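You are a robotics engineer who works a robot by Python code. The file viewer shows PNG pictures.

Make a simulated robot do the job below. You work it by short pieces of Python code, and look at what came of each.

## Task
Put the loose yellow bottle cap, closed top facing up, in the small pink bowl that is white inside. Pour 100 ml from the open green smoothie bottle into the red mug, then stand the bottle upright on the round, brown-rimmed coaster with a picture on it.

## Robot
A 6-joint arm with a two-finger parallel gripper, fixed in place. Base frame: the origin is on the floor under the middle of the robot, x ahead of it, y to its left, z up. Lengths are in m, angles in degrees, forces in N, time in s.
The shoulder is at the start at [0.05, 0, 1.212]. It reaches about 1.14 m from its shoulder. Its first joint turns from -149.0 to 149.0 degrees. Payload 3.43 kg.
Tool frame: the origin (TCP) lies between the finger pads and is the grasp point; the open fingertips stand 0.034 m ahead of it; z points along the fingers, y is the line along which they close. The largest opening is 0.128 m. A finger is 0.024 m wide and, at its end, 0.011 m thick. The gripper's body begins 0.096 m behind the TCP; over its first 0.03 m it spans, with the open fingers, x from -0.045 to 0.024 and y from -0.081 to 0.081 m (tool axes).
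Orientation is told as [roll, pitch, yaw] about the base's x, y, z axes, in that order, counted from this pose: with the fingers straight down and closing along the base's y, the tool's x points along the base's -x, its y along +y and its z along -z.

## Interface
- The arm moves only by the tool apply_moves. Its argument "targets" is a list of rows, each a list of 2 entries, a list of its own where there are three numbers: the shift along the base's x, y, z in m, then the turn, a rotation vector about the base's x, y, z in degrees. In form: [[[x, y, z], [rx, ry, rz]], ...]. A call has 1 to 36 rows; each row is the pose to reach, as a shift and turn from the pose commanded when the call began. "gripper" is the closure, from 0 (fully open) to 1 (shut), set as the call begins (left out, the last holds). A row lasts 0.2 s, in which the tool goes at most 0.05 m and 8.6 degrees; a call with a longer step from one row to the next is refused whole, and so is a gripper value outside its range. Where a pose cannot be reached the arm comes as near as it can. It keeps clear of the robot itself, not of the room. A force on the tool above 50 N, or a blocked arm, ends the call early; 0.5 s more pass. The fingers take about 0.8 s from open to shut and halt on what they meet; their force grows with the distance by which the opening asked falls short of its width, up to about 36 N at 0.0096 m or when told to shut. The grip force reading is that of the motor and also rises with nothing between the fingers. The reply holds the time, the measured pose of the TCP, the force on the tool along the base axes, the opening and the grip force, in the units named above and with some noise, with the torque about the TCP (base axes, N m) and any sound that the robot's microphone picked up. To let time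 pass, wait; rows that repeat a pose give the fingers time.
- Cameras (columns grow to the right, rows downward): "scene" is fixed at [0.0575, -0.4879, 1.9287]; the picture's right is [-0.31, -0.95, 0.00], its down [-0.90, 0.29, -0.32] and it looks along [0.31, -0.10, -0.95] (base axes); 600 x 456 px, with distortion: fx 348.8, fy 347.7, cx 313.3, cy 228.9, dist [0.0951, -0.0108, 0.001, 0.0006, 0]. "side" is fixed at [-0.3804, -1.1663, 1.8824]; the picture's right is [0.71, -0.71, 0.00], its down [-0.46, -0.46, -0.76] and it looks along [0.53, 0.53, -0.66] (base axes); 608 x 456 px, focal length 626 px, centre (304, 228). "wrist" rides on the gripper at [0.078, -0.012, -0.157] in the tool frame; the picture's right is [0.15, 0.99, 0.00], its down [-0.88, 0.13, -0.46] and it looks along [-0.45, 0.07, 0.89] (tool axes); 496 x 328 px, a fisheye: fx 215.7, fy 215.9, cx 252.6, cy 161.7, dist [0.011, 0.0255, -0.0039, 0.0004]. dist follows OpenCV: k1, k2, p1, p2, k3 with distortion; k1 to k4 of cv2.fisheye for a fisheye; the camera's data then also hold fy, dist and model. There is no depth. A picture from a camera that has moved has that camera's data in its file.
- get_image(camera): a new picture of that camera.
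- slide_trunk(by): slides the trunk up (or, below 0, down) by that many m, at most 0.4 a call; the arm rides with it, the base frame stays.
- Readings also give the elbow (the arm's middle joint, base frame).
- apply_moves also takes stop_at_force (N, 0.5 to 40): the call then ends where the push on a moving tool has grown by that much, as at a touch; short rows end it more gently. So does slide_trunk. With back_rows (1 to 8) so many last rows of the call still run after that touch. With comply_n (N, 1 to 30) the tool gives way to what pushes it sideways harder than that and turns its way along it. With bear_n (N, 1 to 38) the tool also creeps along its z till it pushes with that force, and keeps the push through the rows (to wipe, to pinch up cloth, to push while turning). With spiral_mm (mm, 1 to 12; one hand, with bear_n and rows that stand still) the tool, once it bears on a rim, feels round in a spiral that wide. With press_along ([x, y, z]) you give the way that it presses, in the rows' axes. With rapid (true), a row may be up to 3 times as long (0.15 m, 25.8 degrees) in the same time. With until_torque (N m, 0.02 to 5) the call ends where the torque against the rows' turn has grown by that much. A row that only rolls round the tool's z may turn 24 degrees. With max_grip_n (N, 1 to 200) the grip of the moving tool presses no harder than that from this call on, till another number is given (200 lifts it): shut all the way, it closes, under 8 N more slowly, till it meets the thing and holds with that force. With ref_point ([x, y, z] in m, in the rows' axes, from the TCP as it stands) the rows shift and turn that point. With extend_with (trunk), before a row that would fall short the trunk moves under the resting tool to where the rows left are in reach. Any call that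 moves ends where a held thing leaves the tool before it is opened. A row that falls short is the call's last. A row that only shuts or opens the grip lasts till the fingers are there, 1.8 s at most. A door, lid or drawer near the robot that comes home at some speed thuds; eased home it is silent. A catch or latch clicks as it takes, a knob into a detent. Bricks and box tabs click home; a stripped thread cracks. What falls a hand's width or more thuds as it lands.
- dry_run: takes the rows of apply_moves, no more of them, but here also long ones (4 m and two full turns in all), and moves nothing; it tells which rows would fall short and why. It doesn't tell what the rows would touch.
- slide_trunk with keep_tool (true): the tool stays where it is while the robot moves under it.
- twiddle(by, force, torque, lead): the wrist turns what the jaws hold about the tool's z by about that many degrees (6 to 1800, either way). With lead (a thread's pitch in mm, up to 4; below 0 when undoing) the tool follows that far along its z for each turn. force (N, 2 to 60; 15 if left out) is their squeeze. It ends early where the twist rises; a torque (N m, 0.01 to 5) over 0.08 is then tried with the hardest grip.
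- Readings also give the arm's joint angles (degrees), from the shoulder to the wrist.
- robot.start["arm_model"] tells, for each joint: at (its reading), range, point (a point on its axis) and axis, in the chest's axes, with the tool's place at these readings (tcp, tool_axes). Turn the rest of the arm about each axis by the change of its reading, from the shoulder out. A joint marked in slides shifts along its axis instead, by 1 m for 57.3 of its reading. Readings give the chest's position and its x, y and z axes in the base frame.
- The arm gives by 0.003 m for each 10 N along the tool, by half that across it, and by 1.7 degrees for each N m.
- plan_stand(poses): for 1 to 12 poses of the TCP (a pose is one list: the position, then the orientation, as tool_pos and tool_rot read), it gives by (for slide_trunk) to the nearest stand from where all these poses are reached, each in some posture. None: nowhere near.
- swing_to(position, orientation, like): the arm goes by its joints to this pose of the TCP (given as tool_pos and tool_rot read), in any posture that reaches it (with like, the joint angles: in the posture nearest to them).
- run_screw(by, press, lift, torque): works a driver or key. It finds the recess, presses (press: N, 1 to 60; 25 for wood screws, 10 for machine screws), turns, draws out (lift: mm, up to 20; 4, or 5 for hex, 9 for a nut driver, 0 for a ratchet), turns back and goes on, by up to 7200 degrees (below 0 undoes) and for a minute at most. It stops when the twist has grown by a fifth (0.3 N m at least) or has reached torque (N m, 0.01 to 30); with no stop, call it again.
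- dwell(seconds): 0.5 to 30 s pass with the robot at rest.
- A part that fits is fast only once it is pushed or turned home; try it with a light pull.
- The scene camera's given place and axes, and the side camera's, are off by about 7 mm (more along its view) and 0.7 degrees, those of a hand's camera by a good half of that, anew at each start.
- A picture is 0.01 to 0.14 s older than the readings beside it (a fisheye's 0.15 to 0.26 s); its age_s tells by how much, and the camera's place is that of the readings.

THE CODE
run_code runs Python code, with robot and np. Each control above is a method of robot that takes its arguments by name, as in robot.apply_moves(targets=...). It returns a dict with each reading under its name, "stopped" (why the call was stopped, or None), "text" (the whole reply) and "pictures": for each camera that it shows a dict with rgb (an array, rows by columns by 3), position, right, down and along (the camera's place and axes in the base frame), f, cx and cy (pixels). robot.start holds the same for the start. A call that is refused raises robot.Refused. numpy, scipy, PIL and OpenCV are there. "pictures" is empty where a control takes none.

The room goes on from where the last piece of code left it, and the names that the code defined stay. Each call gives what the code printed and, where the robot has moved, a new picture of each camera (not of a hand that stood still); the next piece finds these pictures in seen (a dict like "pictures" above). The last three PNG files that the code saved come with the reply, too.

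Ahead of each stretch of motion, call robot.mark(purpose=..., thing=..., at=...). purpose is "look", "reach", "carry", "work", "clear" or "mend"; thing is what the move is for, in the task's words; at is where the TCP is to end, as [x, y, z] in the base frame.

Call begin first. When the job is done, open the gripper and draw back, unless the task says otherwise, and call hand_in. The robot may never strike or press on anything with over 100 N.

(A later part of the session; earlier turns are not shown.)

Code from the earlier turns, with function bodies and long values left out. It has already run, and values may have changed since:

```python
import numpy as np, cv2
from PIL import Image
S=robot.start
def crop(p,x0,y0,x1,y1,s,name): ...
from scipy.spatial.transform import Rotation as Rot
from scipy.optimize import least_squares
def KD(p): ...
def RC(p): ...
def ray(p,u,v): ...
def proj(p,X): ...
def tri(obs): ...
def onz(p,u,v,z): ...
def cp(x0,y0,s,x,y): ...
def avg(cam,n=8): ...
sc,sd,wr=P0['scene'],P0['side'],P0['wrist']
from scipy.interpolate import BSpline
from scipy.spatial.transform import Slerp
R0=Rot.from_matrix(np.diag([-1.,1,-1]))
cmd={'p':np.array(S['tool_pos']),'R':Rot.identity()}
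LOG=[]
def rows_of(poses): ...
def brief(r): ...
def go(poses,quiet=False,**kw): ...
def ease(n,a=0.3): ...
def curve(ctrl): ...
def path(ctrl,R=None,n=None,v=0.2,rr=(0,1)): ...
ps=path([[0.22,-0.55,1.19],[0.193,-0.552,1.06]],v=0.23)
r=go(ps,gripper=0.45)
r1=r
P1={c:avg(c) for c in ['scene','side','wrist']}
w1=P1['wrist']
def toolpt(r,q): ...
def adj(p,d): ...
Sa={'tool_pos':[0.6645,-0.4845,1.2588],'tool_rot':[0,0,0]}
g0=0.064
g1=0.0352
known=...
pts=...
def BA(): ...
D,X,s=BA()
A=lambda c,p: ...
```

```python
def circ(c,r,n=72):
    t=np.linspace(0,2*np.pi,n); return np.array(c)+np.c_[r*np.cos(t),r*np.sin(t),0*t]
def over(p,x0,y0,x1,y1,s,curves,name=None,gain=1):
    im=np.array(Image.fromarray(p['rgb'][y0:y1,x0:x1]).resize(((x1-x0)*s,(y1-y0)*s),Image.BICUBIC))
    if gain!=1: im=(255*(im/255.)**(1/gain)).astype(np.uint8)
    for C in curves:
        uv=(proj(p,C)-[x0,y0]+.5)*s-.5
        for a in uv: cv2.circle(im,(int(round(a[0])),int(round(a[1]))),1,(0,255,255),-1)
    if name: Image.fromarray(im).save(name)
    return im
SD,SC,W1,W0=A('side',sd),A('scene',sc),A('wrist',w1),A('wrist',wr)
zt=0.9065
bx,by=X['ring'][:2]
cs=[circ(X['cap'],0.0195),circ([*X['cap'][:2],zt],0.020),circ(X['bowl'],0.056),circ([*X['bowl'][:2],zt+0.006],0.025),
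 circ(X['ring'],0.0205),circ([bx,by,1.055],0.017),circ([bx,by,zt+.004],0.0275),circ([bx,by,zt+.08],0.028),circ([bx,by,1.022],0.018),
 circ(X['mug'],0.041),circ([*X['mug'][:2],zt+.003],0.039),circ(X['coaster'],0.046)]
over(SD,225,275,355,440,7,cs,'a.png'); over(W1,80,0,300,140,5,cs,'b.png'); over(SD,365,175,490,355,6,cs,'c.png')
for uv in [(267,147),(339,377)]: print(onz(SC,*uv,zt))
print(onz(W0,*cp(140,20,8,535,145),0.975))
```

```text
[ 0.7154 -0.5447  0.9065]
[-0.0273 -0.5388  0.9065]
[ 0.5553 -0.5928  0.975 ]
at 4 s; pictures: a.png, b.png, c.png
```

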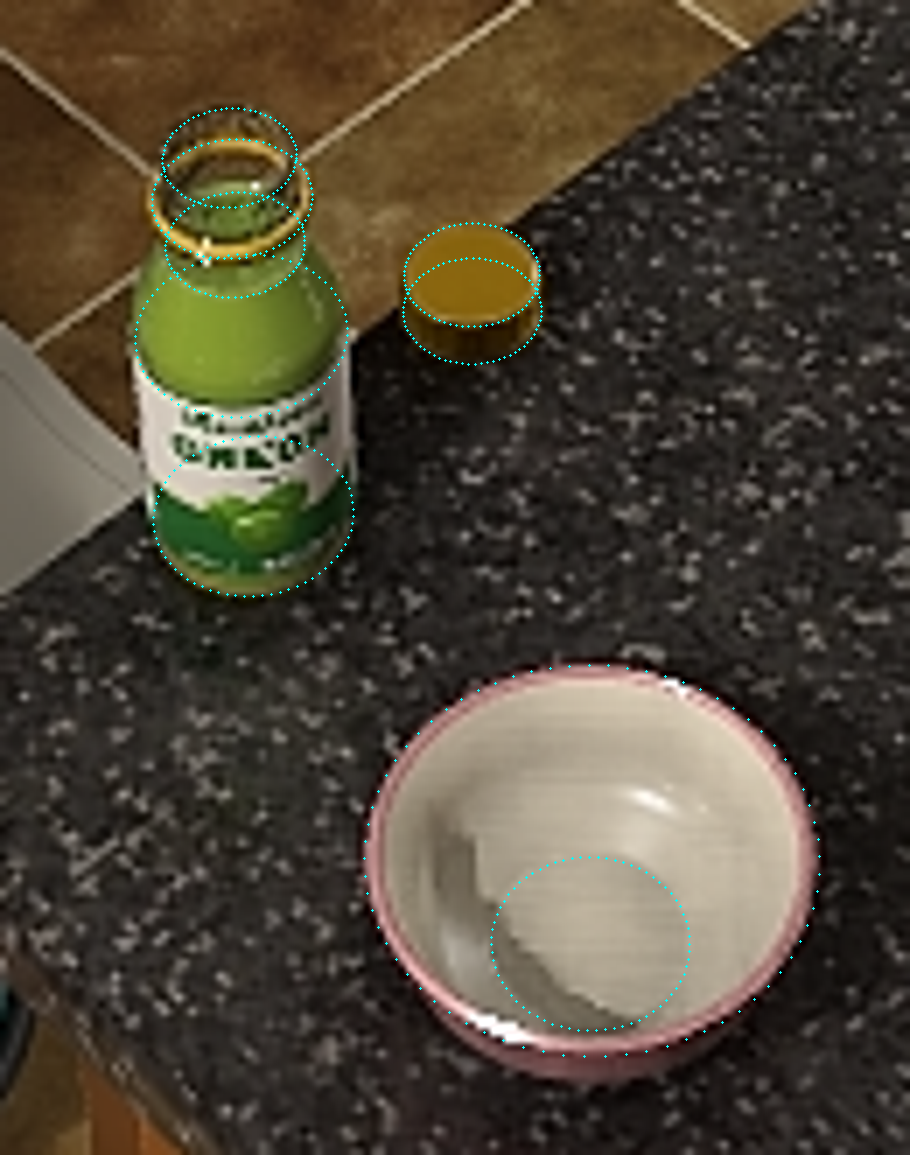

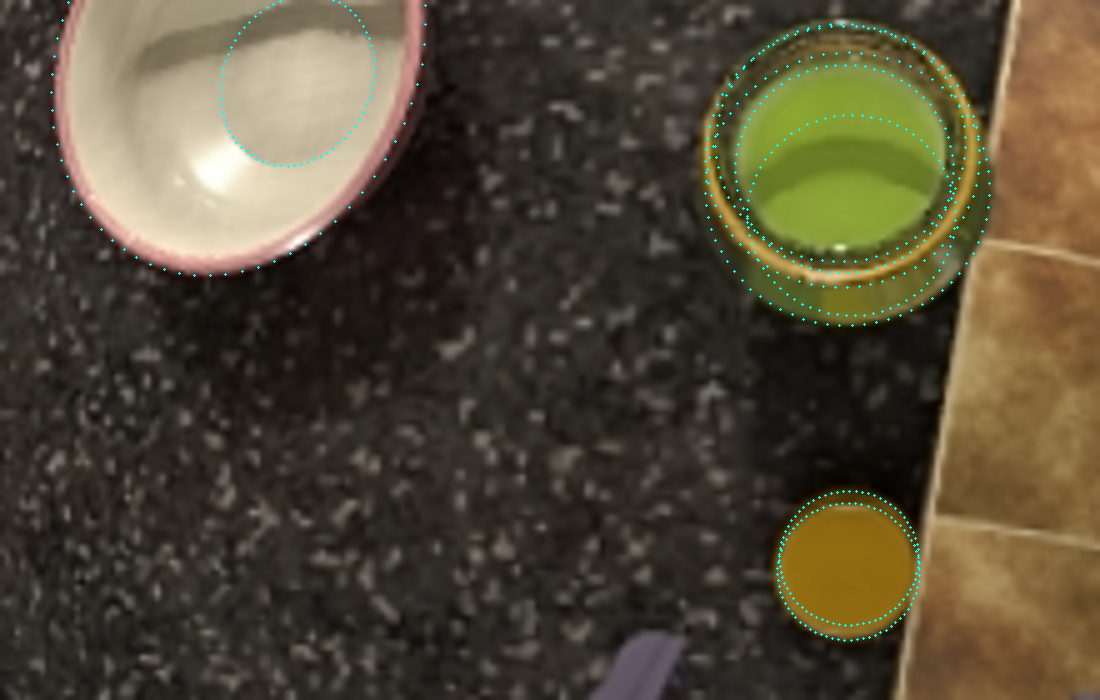

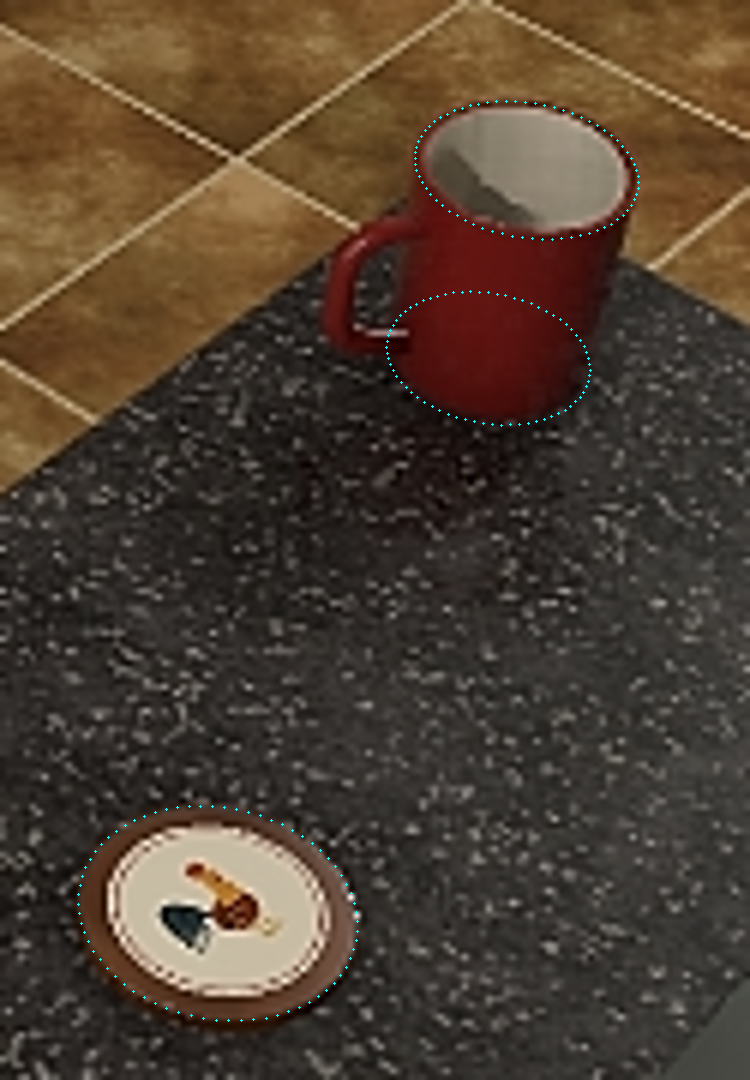

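```python
robot.mark(purpose='reach',thing='yellow bottle cap',at=[0.191,-0.557,0.946])
r=go(path([[0.192,-0.557,1.01],[0.192,-0.557,0.9458]],v=0.11))
if not r['stopped'] and abs(r['ft_force'][2])<2:
    r=go([(cmd['p'],cmd['R'])],gripper=1.0,max_grip_n=12)
    crop(r['pictures']['side'],240,255,330,345,10,'a.png') if 'side' in r['pictures'] else None
```

```text
time: 5.7
tool_pos: [0.1905, -0.5566, 0.9468]
tool_rot: [0.1, -0.2, 0.1]
ft_force: [0.4, -0.5, -0.1]
wrist_torque: [0.01, 0.0, 0.01]
finger_gap: 0.0703
grip_force: 0.1
joint angles: [75.8, 88.0, 0.0, 3.2, 0.2, -87.9, -75.8]
elbow: [0.1656, -0.4601, 1.1979]
joints allow a turn about the tool's z of: [240.0, -90.0]
trunk travel left (down, up): [-0.687, 0.023]
chest position: [0.0, 0.0001, 1.2129]
chest axes: [[1.0, -0.0001, 0.0002], [0.0001, 1.0, 0.0], [-0.0002, 0.0, 1.0]]
time: 8.3
tool_pos: [0.1907, -0.5567, 0.9465]
tool_rot: [0.1, 0.2, 0.1]
ft_force: [-0.2, 0.5, -0.5]
mean force: [-0.02, 0.01, 0.15]
wrist_torque: [-0.04, -0.03, 0.0]
finger_gap: 0.0402
grip_force: 9.3
joint angles: [75.7, 88.0, 0.0, 3.2, 0.0, -88.1, -75.7]
elbow: [0.1655, -0.4646, 1.1967]
joints allow a turn about the tool's z of: [240.0, -90.0]
trunk travel left (down, up): [-0.687, 0.023]
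chest position: [0.0, 0.0001, 1.213]
chest axes: [[1.0, -0.0001, 0.0002], [0.0001, 1.0, 0.0], [-0.0002, 0.0, 1.0]]
at 8 s; pictures: scene, wrist, side
```

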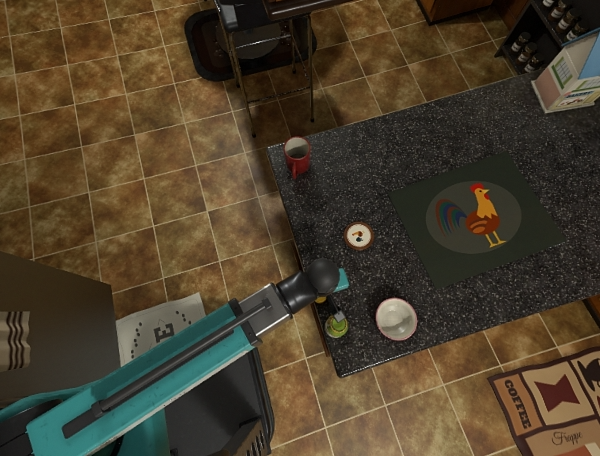

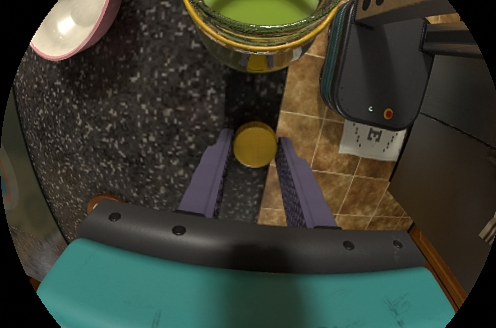

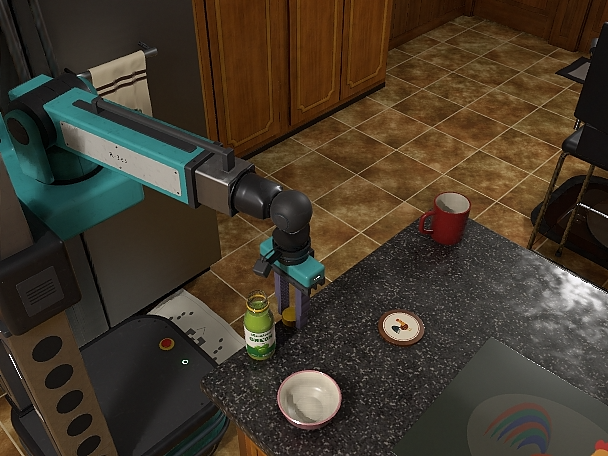

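```python
r2=r; P2={c:avg(c,6) for c in ['side','wrist']}
ps=path([[0.192,-0.557,1.025],[0.175,-0.68,1.035],[0.065,-0.731,1.03],[0.065,-0.731,0.962]],v=0.18)
print(len(ps)); print(np.array([p for p,R in ps])); t=robot.dry_run(targets=rows_of(ps))['text']; print(t)
robot.mark(purpose='carry',thing='yellow bottle cap',at=[0.0645,-0.731,0.952])
r=go(ps)
q=avg('side',4); crop(q,255,340,365,440,9,'a.png'); w3=avg('wrist',4); crop(w3,165,60,345,230,5,'b.png')
```

```text
13
[[ 0.192  -0.5571  0.953 ]
 [ 0.1918 -0.5585  0.969 ]
 [ 0.1909 -0.5649  0.9931]
 [ 0.1881 -0.5849  1.0188]
 [ 0.1837 -0.617   1.0299]
 [ 0.175  -0.6504  1.0322]
 [ 0.1564 -0.6795  1.0333]
 [ 0.1293 -0.7007  1.0329]
 [ 0.0985 -0.7155  1.0282]
 [ 0.0751 -0.7263  1.0083]
 [ 0.0669 -0.7301  0.9852]
 [ 0.0652 -0.7309  0.9692]
 [ 0.065  -0.731   0.962 ]]
every row is in reach
time: 11.3
tool_pos: [0.0647, -0.7303, 0.9617]
tool_rot: [0.1, 0.1, 0.1]
ft_force: [0.5, 0.0, 0.1]
wrist_torque: [0.02, 0.0, -0.04]
finger_gap: 0.0403
grip_force: 10.0
joint angles: [88.9, 89.7, 0.0, 12.1, 0.0, -89.7, -88.8]
elbow: [0.0609, -0.6298, 1.2067]
joints allow a turn about the tool's z of: [260.0, -80.0]
trunk travel left (down, up): [-0.687, 0.023]
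chest position: [0.0, 0.0, 1.213]
chest axes: [[1.0, -0.0001, 0.0002], [0.0001, 1.0, 0.0001], [-0.0002, -0.0001, 1.0]]
at 11 s; pictures: scene, wrist, side, a.png, b.png
```

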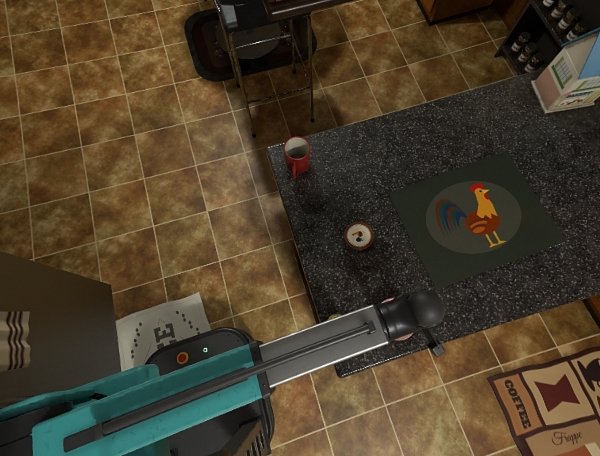

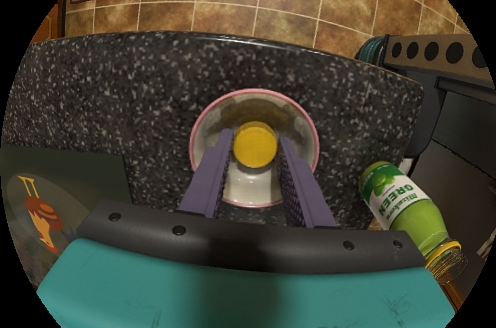

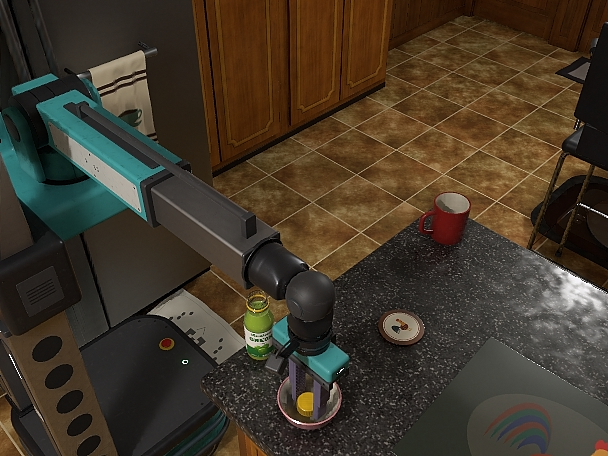

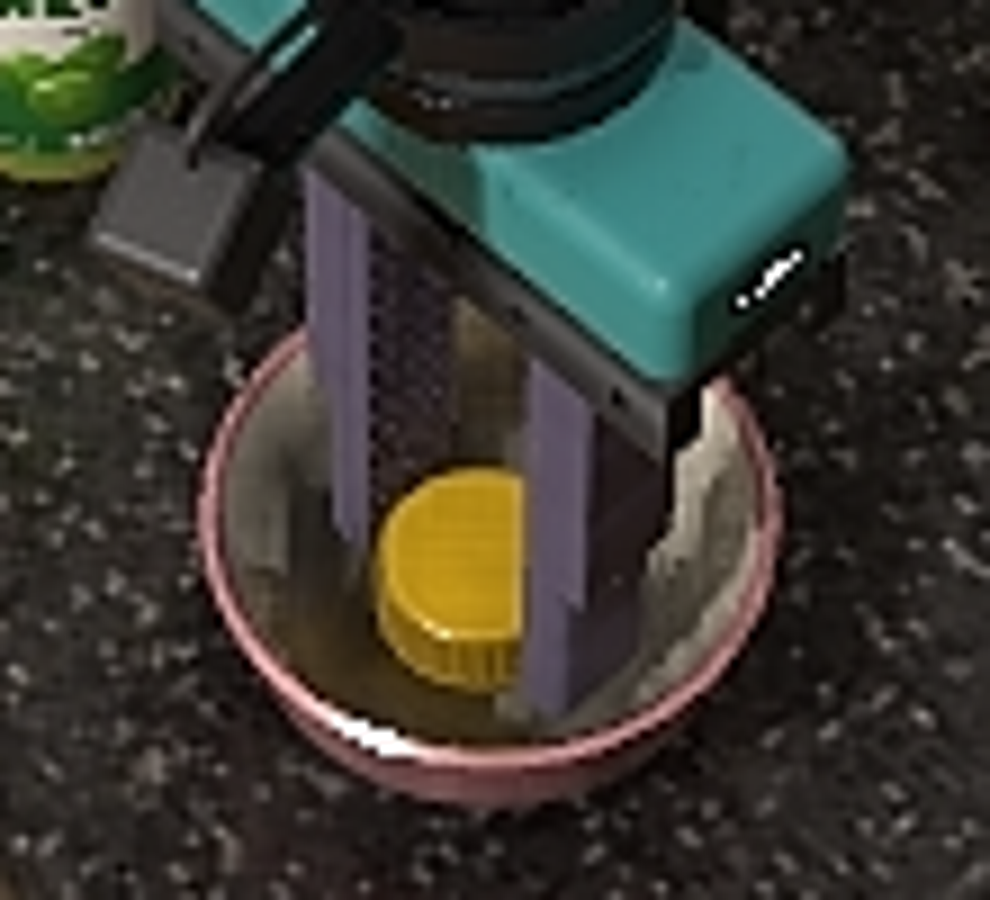

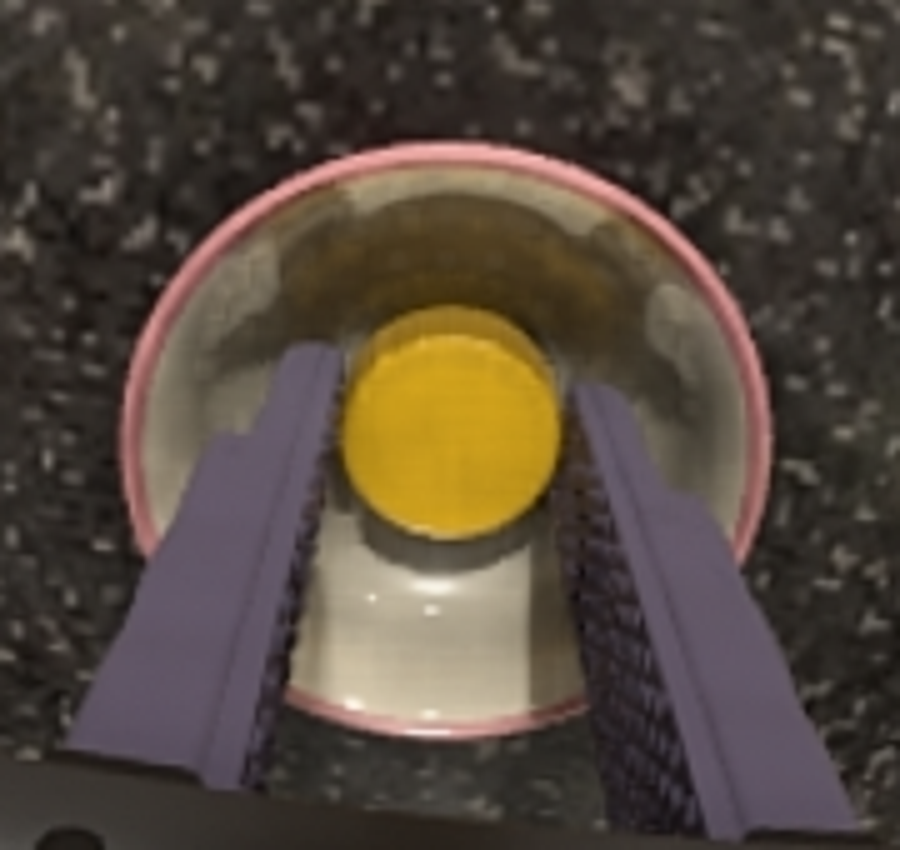

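```python
r3=r; w3=avg('wrist',10)
p0=cmd['p'].copy()
robot.mark(purpose='carry',thing='yellow bottle cap',at=[0.0645,-0.731,0.952])
r=go([(p0+[0,0,-d],cmd['R']) for d in [0.003,0.005,0.007,0.0085,0.010,0.0115,0.013]],stop_at_force=2.0)
crop(w3,350,150,480,290,8,'a.png')
```

```text
time: 12.6
tool_pos: [0.0642, -0.732, 0.9571]
tool_rot: [0.1, 0.1, 0.0]
ft_force: [0.6, 0.0, 1.2]
wrist_torque: [0.02, 0.0, -0.02]
finger_gap: 0.0403
grip_force: 11.0
joint angles: [88.9, 89.3, 0.0, 12.1, 0.0, -89.5, -88.9]
elbow: [0.0602, -0.6298, 1.205]
joints allow a turn about the tool's z of: [260.0, -80.0]
trunk travel left (down, up): [-0.687, 0.023]
chest position: [0.0, 0.0001, 1.2129]
chest axes: [[1.0, -0.0001, 0.0002], [0.0001, 1.0, 0.0], [-0.0002, 0.0, 1.0]]
stopped in row 4: the force on the tool changed by as much as was asked; the commanded pose now lies on the row's line, as far along as the tool got
at 13 s; pictures: scene, wrist, side, a.png
```

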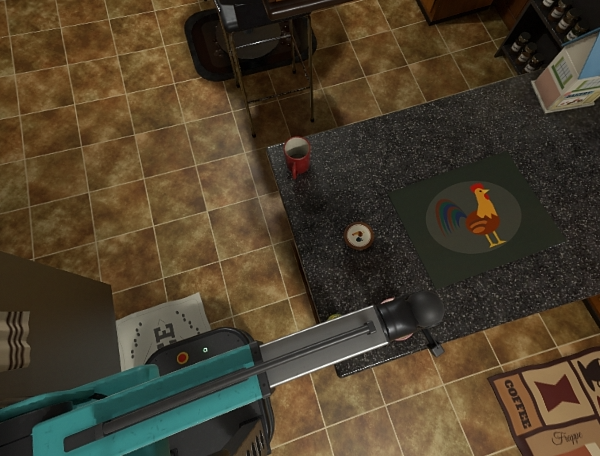

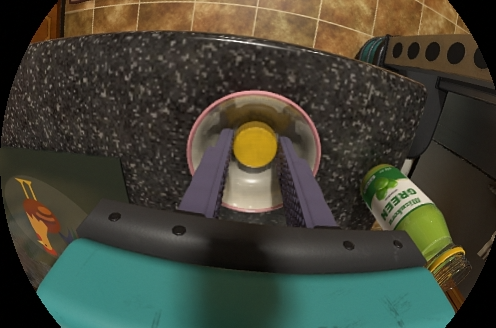

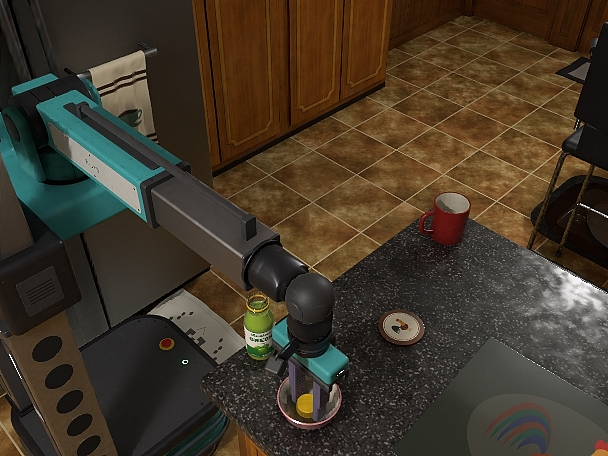

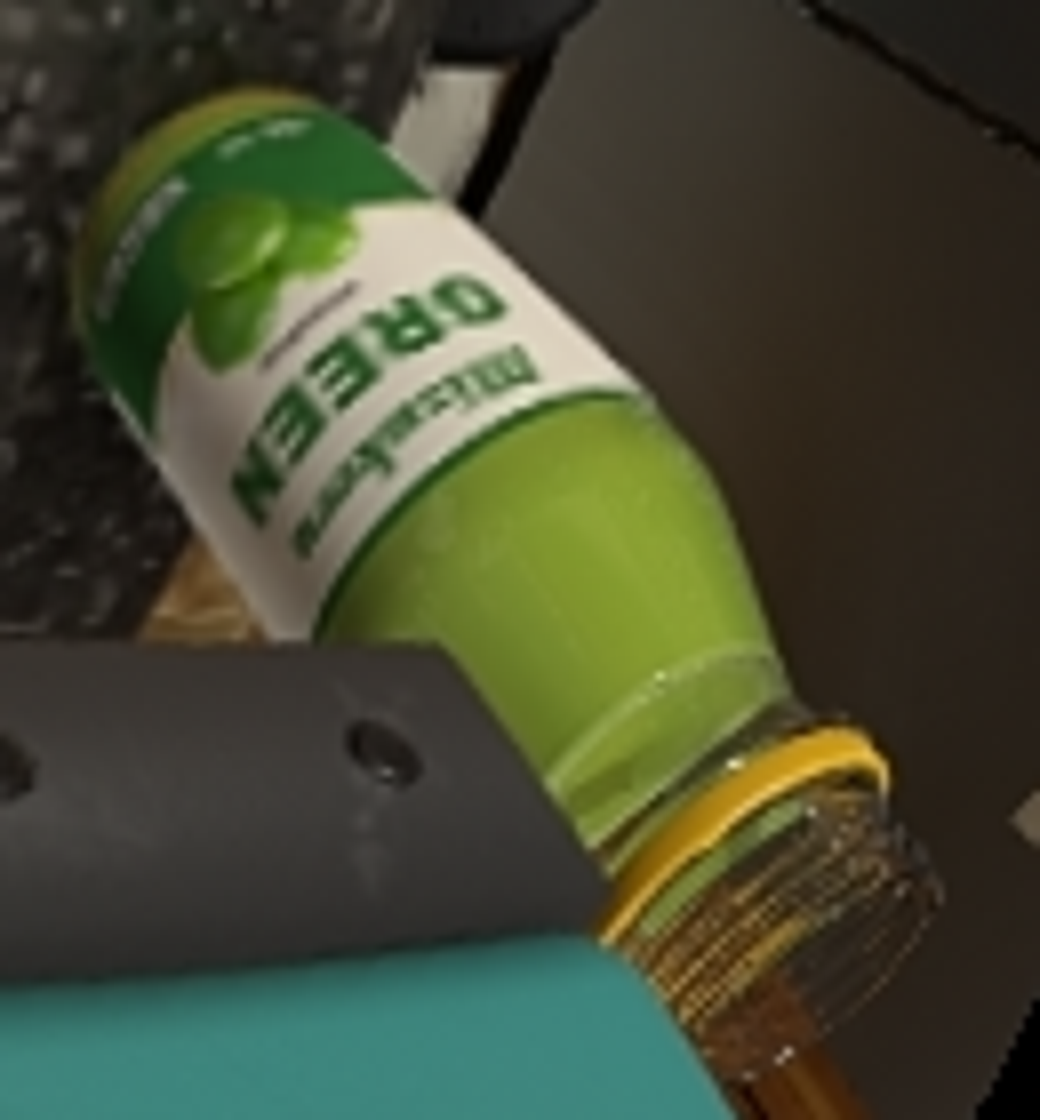

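```python
cmd['p']=np.array([0.065,-0.731,0.9571]); cmd['R']=Rot.identity()
AM=S['arm_model']
def fk(q):
    T=np.eye(4)
    for i in range(7):
        ax=np.array(AM['axis'][i],float)
        if np.linalg.norm(ax)<0.5: continue
        ax/=np.linalg.norm(ax); d=q[i]-AM['at'][i]; M=np.eye(4)
        if AM['slides'][i]: M[:3,3]=ax*d/57.3
        else:
            Rm=Rot.from_rotvec(ax*np.radians(d)).as_matrix(); pt=np.array(AM['point'][i]); M[:3,:3]=Rm; M[:3,3]=pt-Rm@pt
        T=T@M
    return T[:3,:3]@np.array(AM['tcp'])+T[:3,3]+[0,0,1.2129],Rot.from_matrix(T[:3,:3])
def ik(p,R,q0):
    idx=[0,1,3,4,5,6]
    def f(x):
        q=np.zeros(7);q[idx]=x;pp,RR=fk(q);return np.r_[(pp-p)*3,(RR*R.inv()).as_rotvec()]
    s=least_squares(f,np.array(q0,float)[idx],method='lm');q=np.zeros(7);q[idx]=s.x;return q
def iks(ps,q0):
    o=[]
    for p,R in ps: q0=ik(p,R,q0);o.append(q0)
    return np.array(o)
def ori(psi,al): return Rot.from_euler('xyz',[0,90-al,psi+180],degrees=True)
def box(xr,yr,zr,st=0.006):
    g=[np.linspace(a,b,max(2,int(abs(b-a)/st)+1)) for a,b in (xr,yr,zr)]
    return np.array(np.meshgrid(*g)).reshape(3,-1).T
def hand(gap):
    h=gap/2
    return np.vstack([box((-.012,.012),(h,h+.016),(-.096,.034)),box((-.012,.012),(-h-.016,-h),(-.096,.034)),box((-.045,.03),(-.081,.081),(-.15,-.096),.01),box((-.045,.045),(-.045,.045),(-.29,-.15),.012),box((.06,.105),(-.032,.008),(-.19,-.147),.01)])
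def dcyl(Pn,c,r,z1):
    a=np.hypot(Pn[:,0]-c[0],Pn[:,1]-c[1])-r;b=Pn[:,2]-z1
    return np.min(np.where((a>0)&(b>0),np.hypot(a,b),np.maximum(a,b)))
def clear(ps,gap):
    H=hand(gap);o=[]
    for p,R in ps:
        Pn=p+(R*R0).apply(H)
        o.append([dcyl(Pn,(bx,by),.029,1.056),dcyl(Pn,X['bowl'],.056,.953),dcyl(Pn,X['mug'],.041,1.004),Pn[:,2].min()-zt])
    return np.array(o)
AL=20
Rg=ori(-155,AL); G=np.array([bx,by,zt+0.056]); az=(Rg*R0).apply([0,0,1]); print(az,(Rg*R0).apply([1,0,0]))
pre=G-0.085*az
save=dict(cmd); cmd['p']=np.array([0.068,-0.731,1.0])
ps=path([[0.09,-0.725,1.05],[0.20,-0.66,1.05],[0.20,-0.54,1.01],pre],R=Rg,v=0.2)
Q=iks(ps,r['joint angles']); print(np.c_[np.array([p for p,R in ps]),clear(ps,0.11)]); print(Q.round(0))
cmd.update(save)
q=Q[-1]
for nm,p,R in [('grasp',G,Rg),('mid',np.array([.4,-.6,1.03]),ori(-130,AL)),('mug',np.array([.72,-.64,1.02]),ori(-100,AL)),('pour',np.array([.72,-.64,1.03]),Rot.from_rotvec(np.radians(85)*np.array([np.cos(np.radians(-100)),np.sin(np.radians(-100)),0]))*ori(-100,AL)),('coaster',np.array([.328,-.7265,.968]),ori(-120,AL))]:
    q=ik(p,R,q);print(nm,q.round(0))
prof=np.array([(0,.024),(.003,.027),(.008,.0285),(.03,.0285),(.06,.0285),(.085,.0285),(.095,.0275),(.105,.023),(.1155,.019),(.125,.0175),(.1485,.0175)])
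over(A('wrist',w3),350,150,480,290,8,[circ([bx,by,zt+h],rr_,120) for h,rr_ in prof],'a.png')
```

```text
[-0.8517 -0.3971 -0.342 ] [-0.31   -0.1445  0.9397]
[[ 0.0708 -0.7302  1.006   0.0608  0.0185  0.476   0.0648]
 [ 0.0784 -0.7274  1.0184  0.0568  0.0302  0.4666  0.0758]
 [ 0.0936 -0.7207  1.0342  0.0499  0.0466  0.4484  0.0898]
 [ 0.1182 -0.7078  1.0465  0.0393  0.0618  0.4175  0.1005]
 [ 0.1457 -0.6921  1.05    0.0308  0.0724  0.3776  0.1032]
 [ 0.171  -0.6727  1.0485  0.0248  0.0831  0.3322  0.102 ]
 [ 0.1895 -0.6473  1.0437  0.0224  0.0933  0.2867  0.0984]
 [ 0.1987 -0.6179  1.0357  0.0244  0.1019  0.2475  0.0926]
 [ 0.1996 -0.5876  1.0257  0.0298  0.108   0.2181  0.0857]
 [ 0.1944 -0.5601  1.0138  0.0374  0.113   0.2012  0.0776]
 [ 0.1837 -0.5432  1.0026  0.0423  0.1122  0.2008  0.0697]
 [ 0.1727 -0.5371  0.9949  0.0423  0.1073  0.2059  0.0644]
 [ 0.1671 -0.5359  0.9916  0.0413  0.104   0.2092  0.0622]]
[[ 88.  93.   0.  12.  -1. -93. -88.]
 [ 86.  94.   0.  12.  -5. -93. -88.]
 [ 83.  95.   0.  11. -10. -94. -87.]
 [ 79.  96.   0.  11. -17. -94. -85.]
 [ 74.  95.   0.  10. -24. -95. -83.]
 [ 69.  94.   0.   9. -32. -95. -81.]
 [ 64.  92.   0.   8. -39. -96. -80.]
 [ 61.  89.   0.   7. -46. -96. -78.]
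 [ 57.  86.   0.   5. -52. -97. -76.]
 [ 54.  83.   0.   4. -58. -97. -75.]
 [ 53.  79.   0.   3. -63. -97. -74.]
 [ 53.  77.   0.   3. -66. -96. -73.]
 [ 53.  76.   0.   2. -68. -96. -73.]]
grasp [ 62.  73.   0.   2. -70. -87. -73.]
mid [ 40.  81.   0.   8. -70. -87. -82.]
mug [ 30.  82.   0.  18. -71. -69. -90.]
pour [  32.   77.    0.   14. -100.  -49.   12.]
coaster [ 53.  76.   0.   9. -74. -64. -84.]
at 13 s; pictures: a.png
```

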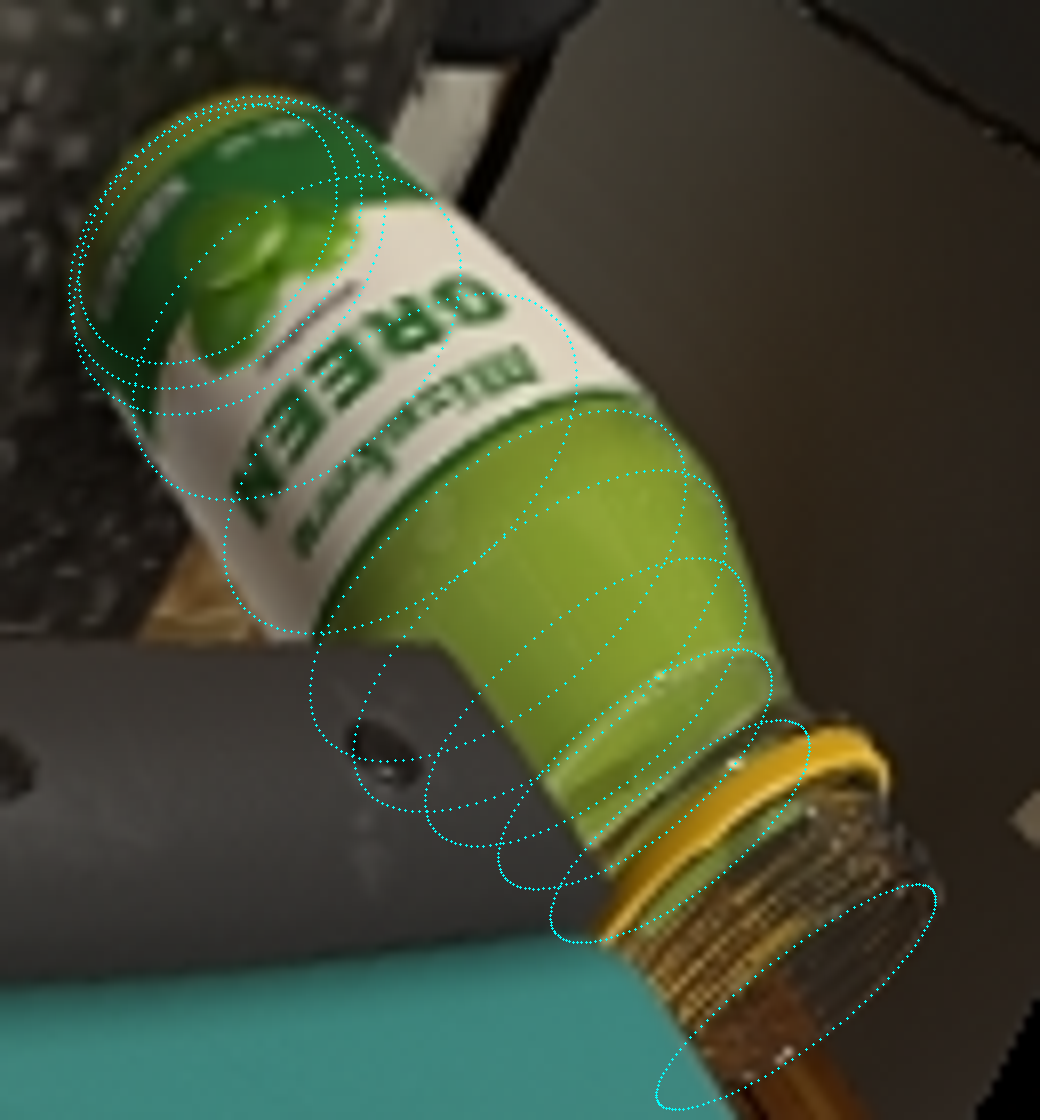

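```python
robot.mark(purpose='clear',thing='yellow bottle cap',at=[0.068,-0.731,1.0])
p0=cmd['p'].copy(); I=cmd['R']
r=go([(p0,I)]+[(p0+d,I) for d in ([0,0,.004],[0,0,.014],[0.001,0,.028],[0.003,0,.043])],gripper=0.635,quiet=True); brief(r)
Image.fromarray(robot.get_image(camera='wrist')['pictures']['wrist']['rgb']).save('a.png')
if not r['stopped'] and r['finger_gap']>0.044:
    ps=path([[0.09,-0.727,1.05],[0.21,-0.67,1.05],[0.205,-0.535,1.01],pre],R=Rg,v=0.2)
    t=robot.dry_run(targets=rows_of(ps))['text']; print(t, clear(ps,0.11).min(0))
    if 'every row' in t:
        robot.mark(purpose='reach',thing='green smoothie bottle',at=G.tolist())
        r=go(ps,gripper=0.25)
```

```text
{'stopped': None, 'time': 14.2, 'tool_pos': [0.0668, -0.7318, 1.0011], 'tool_rot': [0.1, 0.1, 0.0], 'ft_force': [-0.1, -0.7, -0.3], 'wrist_torque': [0.04, 0.03, 0.02], 'finger_gap': 0.0471, 'grip_force': 0.0, 'joint angles': [88.6, 92.7, 0.0, 12.2, 0.0, -92.8, -88.6]}
every row is in reach [0.0327 0.0189 0.1992 0.0622]
time: 17.3
tool_pos: [0.1657, -0.5362, 0.9916]
tool_rot: [0.3, 70.2, 25.4]
ft_force: [-0.1, -0.2, 0.6]
wrist_torque: [0.01, 0.01, -0.02]
finger_gap: 0.0958
grip_force: 0.1
joint angles: [53.3, 75.9, 0.0, 2.5, -67.8, -95.9, -72.8]
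elbow: [0.3168, -0.3614, 1.0977]
joints allow a turn about the tool's z of: [240.0, -100.0]
trunk travel left (down, up): [-0.687, 0.023]
chest position: [0.0001, 0.0, 1.2129]
chest axes: [[1.0, 0.0, 0.0001], [0.0, 1.0, 0.0001], [-0.0001, -0.0001, 1.0]]
at 17 s; pictures: scene, wrist, side, a.png
```

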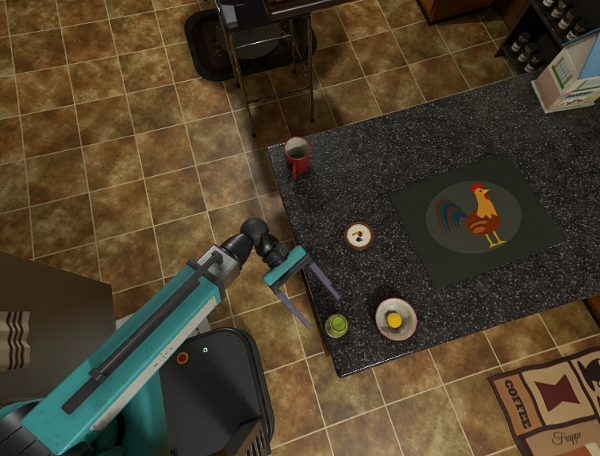

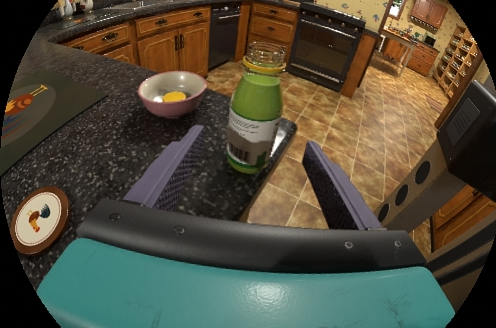

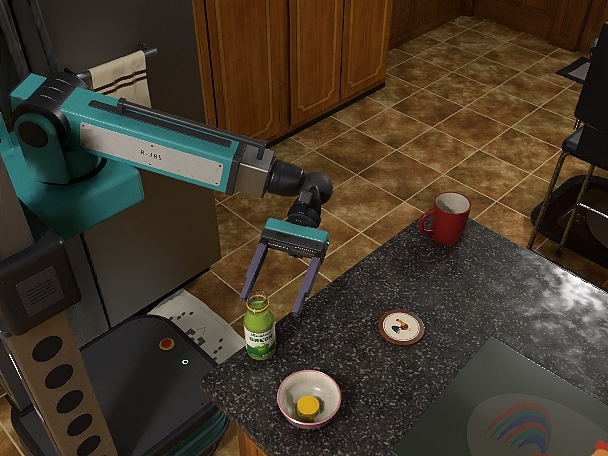

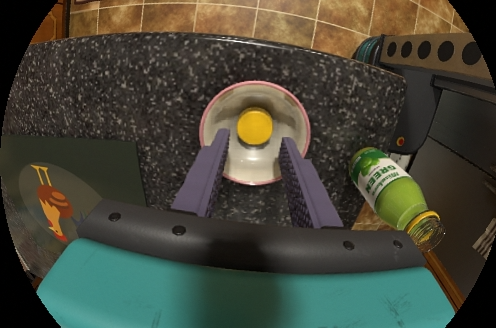

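```python
r4=r; P4={c:avg(c,10) for c in ['scene','side','wrist']}; w4=P4['wrist']
over(A('wrist',w4),205,30,310,185,8,[circ([bx,by,zt+h],rr_,100) for h,rr_ in prof],'a.png')
crop(w4,205,30,310,185,8,'b.png')
over(A('wrist',w4),0,55,220,265,5,[circ(X['bowl'],.056),circ(X['coaster'],.046)],'c.png')
```

```text
at 17 s; pictures: a.png, b.png, c.png
```

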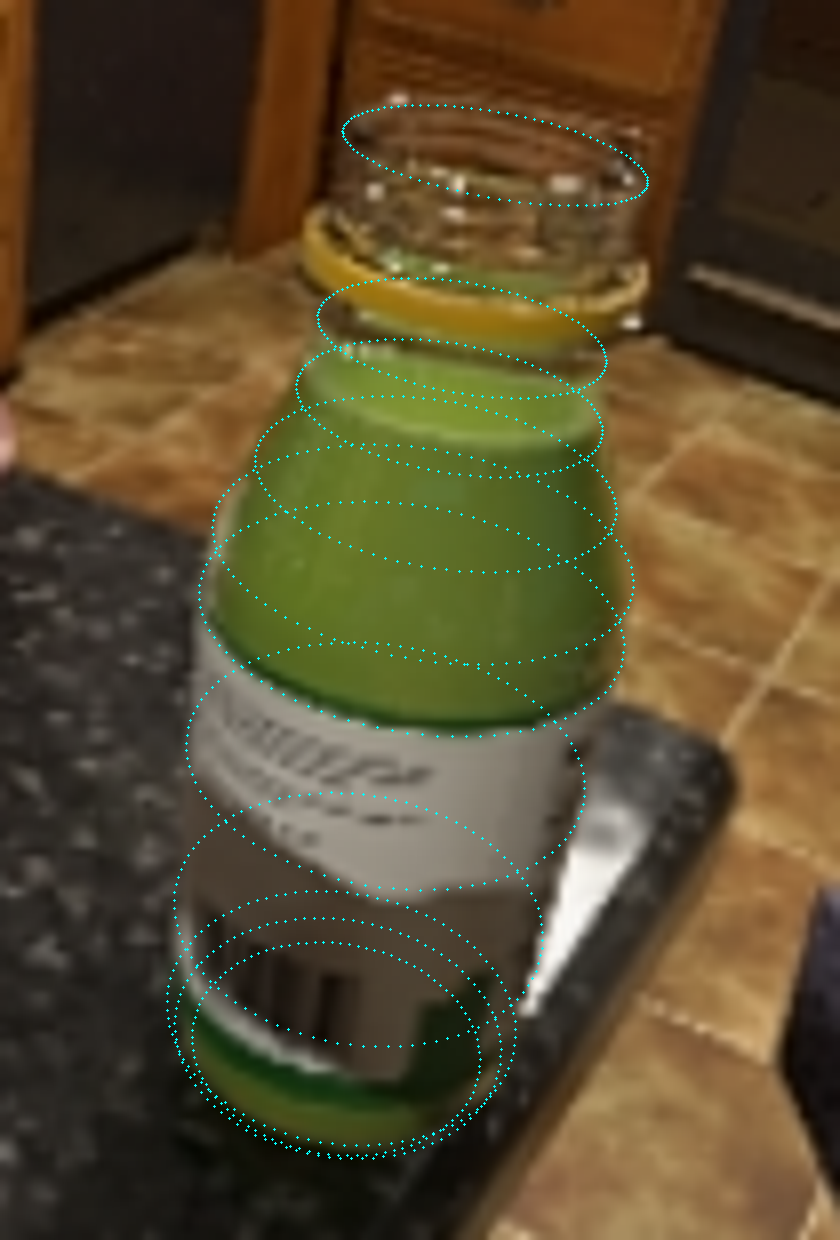

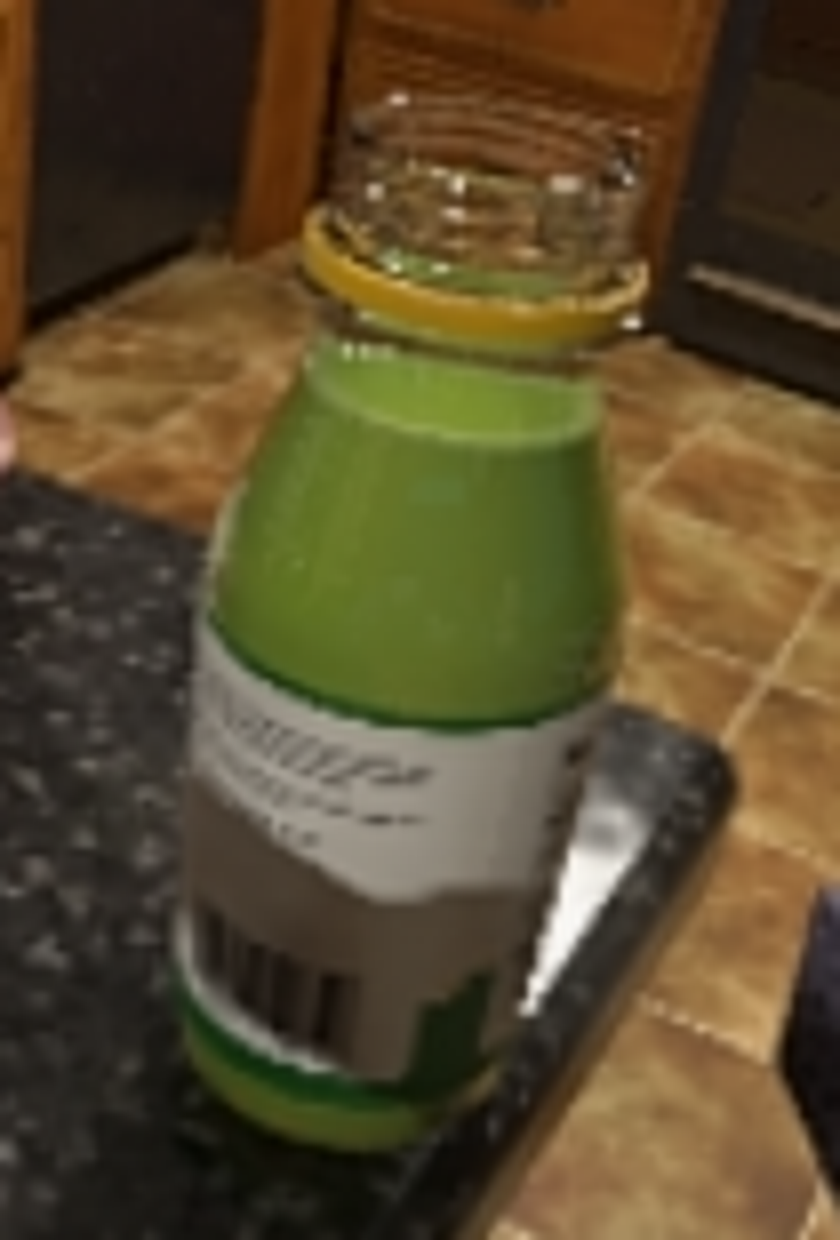

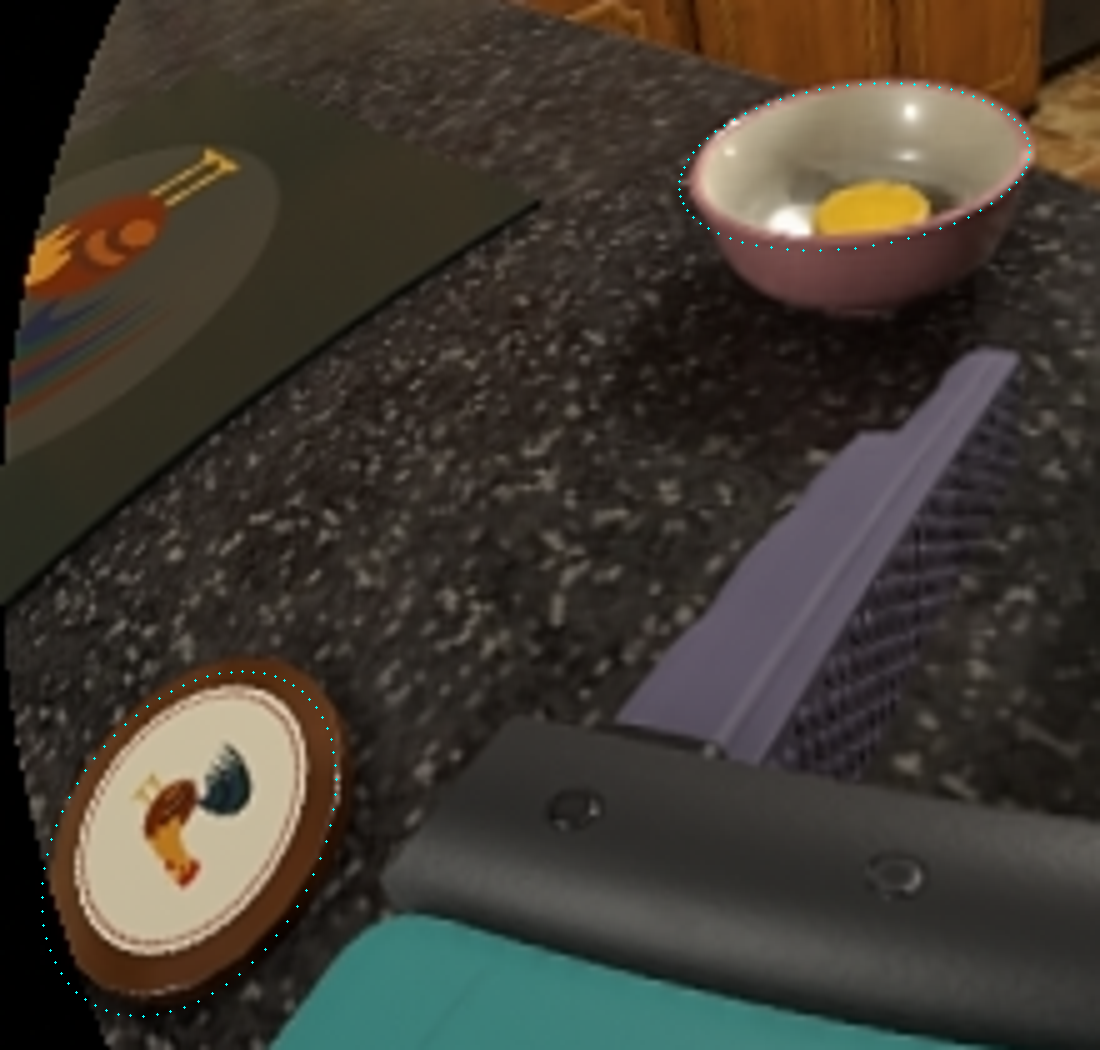

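```python
pts['coaster'].append(('wrist',w4,cp(0,55,5,191,817)))
pts['head'].append(('wrist',w4,cp(0,55,5,186,875)))
pts['ring'].append(('wrist',w4,cp(205,30,8,476,259)))
pts['estop'].append(('wrist',w4,(0,0))); pts['estop'].pop()
def rimfit(p,uvs,z):
    Q=np.array([onz(p,u,v,z)[:2] for u,v in uvs]); s=least_squares(lambda x:np.hypot(*(Q-x[:2]).T)-x[2],np.r_[Q.mean(0),.05]); return s.x
uvb=[cp(165,60,5,*a) for a in [(120,440),(447,140),(772,440),(435,742),(205,245),(690,243)]]
c=rimfit(A('wrist',w3),uvb,0.951); print(c)
pts['bowl'].append(('wrist',w3,tuple(proj(A('wrist',w3),[c[0],c[1],0.951])[0])))
known_all=known; known=[k for k in known_all if k[0]!='wrist']
D,X2,s=BA(); print(np.round(s.fun,1))
for c,p,Xk,uv in known_all:
    if c=='wrist': print(proj(A(c,p),Xk)[0]-uv)
```

```text
[ 0.0638 -0.731   0.0555]
rms 0.4256696928205901 max 1.064878502230215
{'scene': array([ 0.0007, -0.0011, -0.0006, -0.0026, -0.0047,  0.005 ]), 'side': array([-0.0021,  0.0034,  0.0007,  0.0015,  0.0012,  0.0034]), 'wrist': array([-0.0005,  0.0008,  0.0028, -0.0001, -0.0015, -0.0025])}
cap [ 0.1901 -0.5567  0.9234] [0.0009 0.0008 0.0017]
ring [ 0.0934 -0.57    1.042 ] [0.0006 0.0007 0.0007]
bowl [ 0.0633 -0.7311  0.9527] [0.0009 0.0008 0.0016]
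coaster [ 0.3269 -0.7268  0.9142] [0.0008 0.0007 0.0009]
head [ 0.3344 -0.7116  0.9159] [0.0008 0.0007 0.0009]
mug [ 0.6231 -0.6251  1.0042] [0.0011 0.0008 0.0013]
estop [0.2058 0.0535 0.2702] [0.0024 0.0036 0.0062]
[ 0.2 -0.3 -0.1 -0.4 -0.7  0.7 -0.5  0.9  0.1  0.2  0.2  0.5 -0.2  0.3
  0.7 -0.  -0.3 -0.6 -1.   0.6 -0.5  0.6  0.1 -0.5  0.1 -0.1  0.2 -0.
  0.3 -0.7  0.6  0.5  0.5 -0.2  0.1 -0.1 -0.6  0.2 -0.8  0.9  0.4  0.4
 -0.6 -1.1  0.3  0.6  0.4  0.   0.1  0.   0.4  0.1 -0.1  0.2  0.4 -0.6
 -0.2 -0.5  0.   0.5 -0.2  0.  -0.4  0.2 -0.3  0.3 -0.4 -0.1 -0.5  0.4
 -0.7 -0.  -0.4  0.2  0.3 -0.4  0.4 -0.4  0.6 -0.3  0.5 -0.3  0.3  0.5
  0.4 -0.3  0.5  0.  -0.   0.1 -0.  -0.1  0.3 -0.  -0.5 -0. ]
[0.1774 0.2072]
[-2.0039 -0.474 ]
[-2.2854  0.4042]
[2.1737 1.0707]
[-0.9322 -0.238 ]
[-1.2718  0.3048]
at 17 s; pictures: none, as the robot has not moved
```

```python
X=X2; bx,by=X['ring'][:2]; zt=0.908
G=np.array([bx+0.0008,by,zt+0.056])
robot.mark(purpose='reach',thing='green smoothie bottle',at=G.tolist())
r=go(path([G],v=0.12),quiet=True); brief(r)
if not r['stopped']:
    w5a=avg('wrist',6)
    r=go([(cmd['p'],cmd['R'])],gripper=1.0,max_grip_n=20)
    r5=r; w5=avg('wrist',10); crop(w5,185,0,345,230,6,'a.png')
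```

```text
{'stopped': None, 'time': 18.7, 'tool_pos': [0.0935, -0.5698, 0.9642], 'tool_rot': [0.4, 70.2, 25.3], 'ft_force': [-0.3, 0.1, 0.4], 'wrist_torque': [-0.01, -0.01, -0.05], 'finger_gap': 0.0958, 'grip_force': 0.1, 'joint angles': [61.7, 72.9, 0.0, 2.4, -70.0, -87.3, -73.0]}
time: 20.8
tool_pos: [0.0933, -0.5699, 0.964]
tool_rot: [0.2, 70.0, 25.3]
ft_force: [-0.8, -1.0, 1.0]
mean force: [0.14, -0.28, 0.06]
wrist_torque: [0.02, -0.04, 0.01]
finger_gap: 0.0557
grip_force: 18.5
joint angles: [61.7, 72.9, 0.0, 2.3, -70.1, -87.2, -72.9]
elbow: [0.2602, -0.3876, 1.0787]
joints allow a turn about the tool's z of: [240.0, -100.0]
trunk travel left (down, up): [-0.687, 0.023]
chest position: [0.0, 0.0, 1.213]
chest axes: [[1.0, 0.0, 0.0002], [0.0, 1.0, 0.0001], [-0.0002, -0.0001, 1.0]]
at 21 s; pictures: scene, wrist, side, a.png
```

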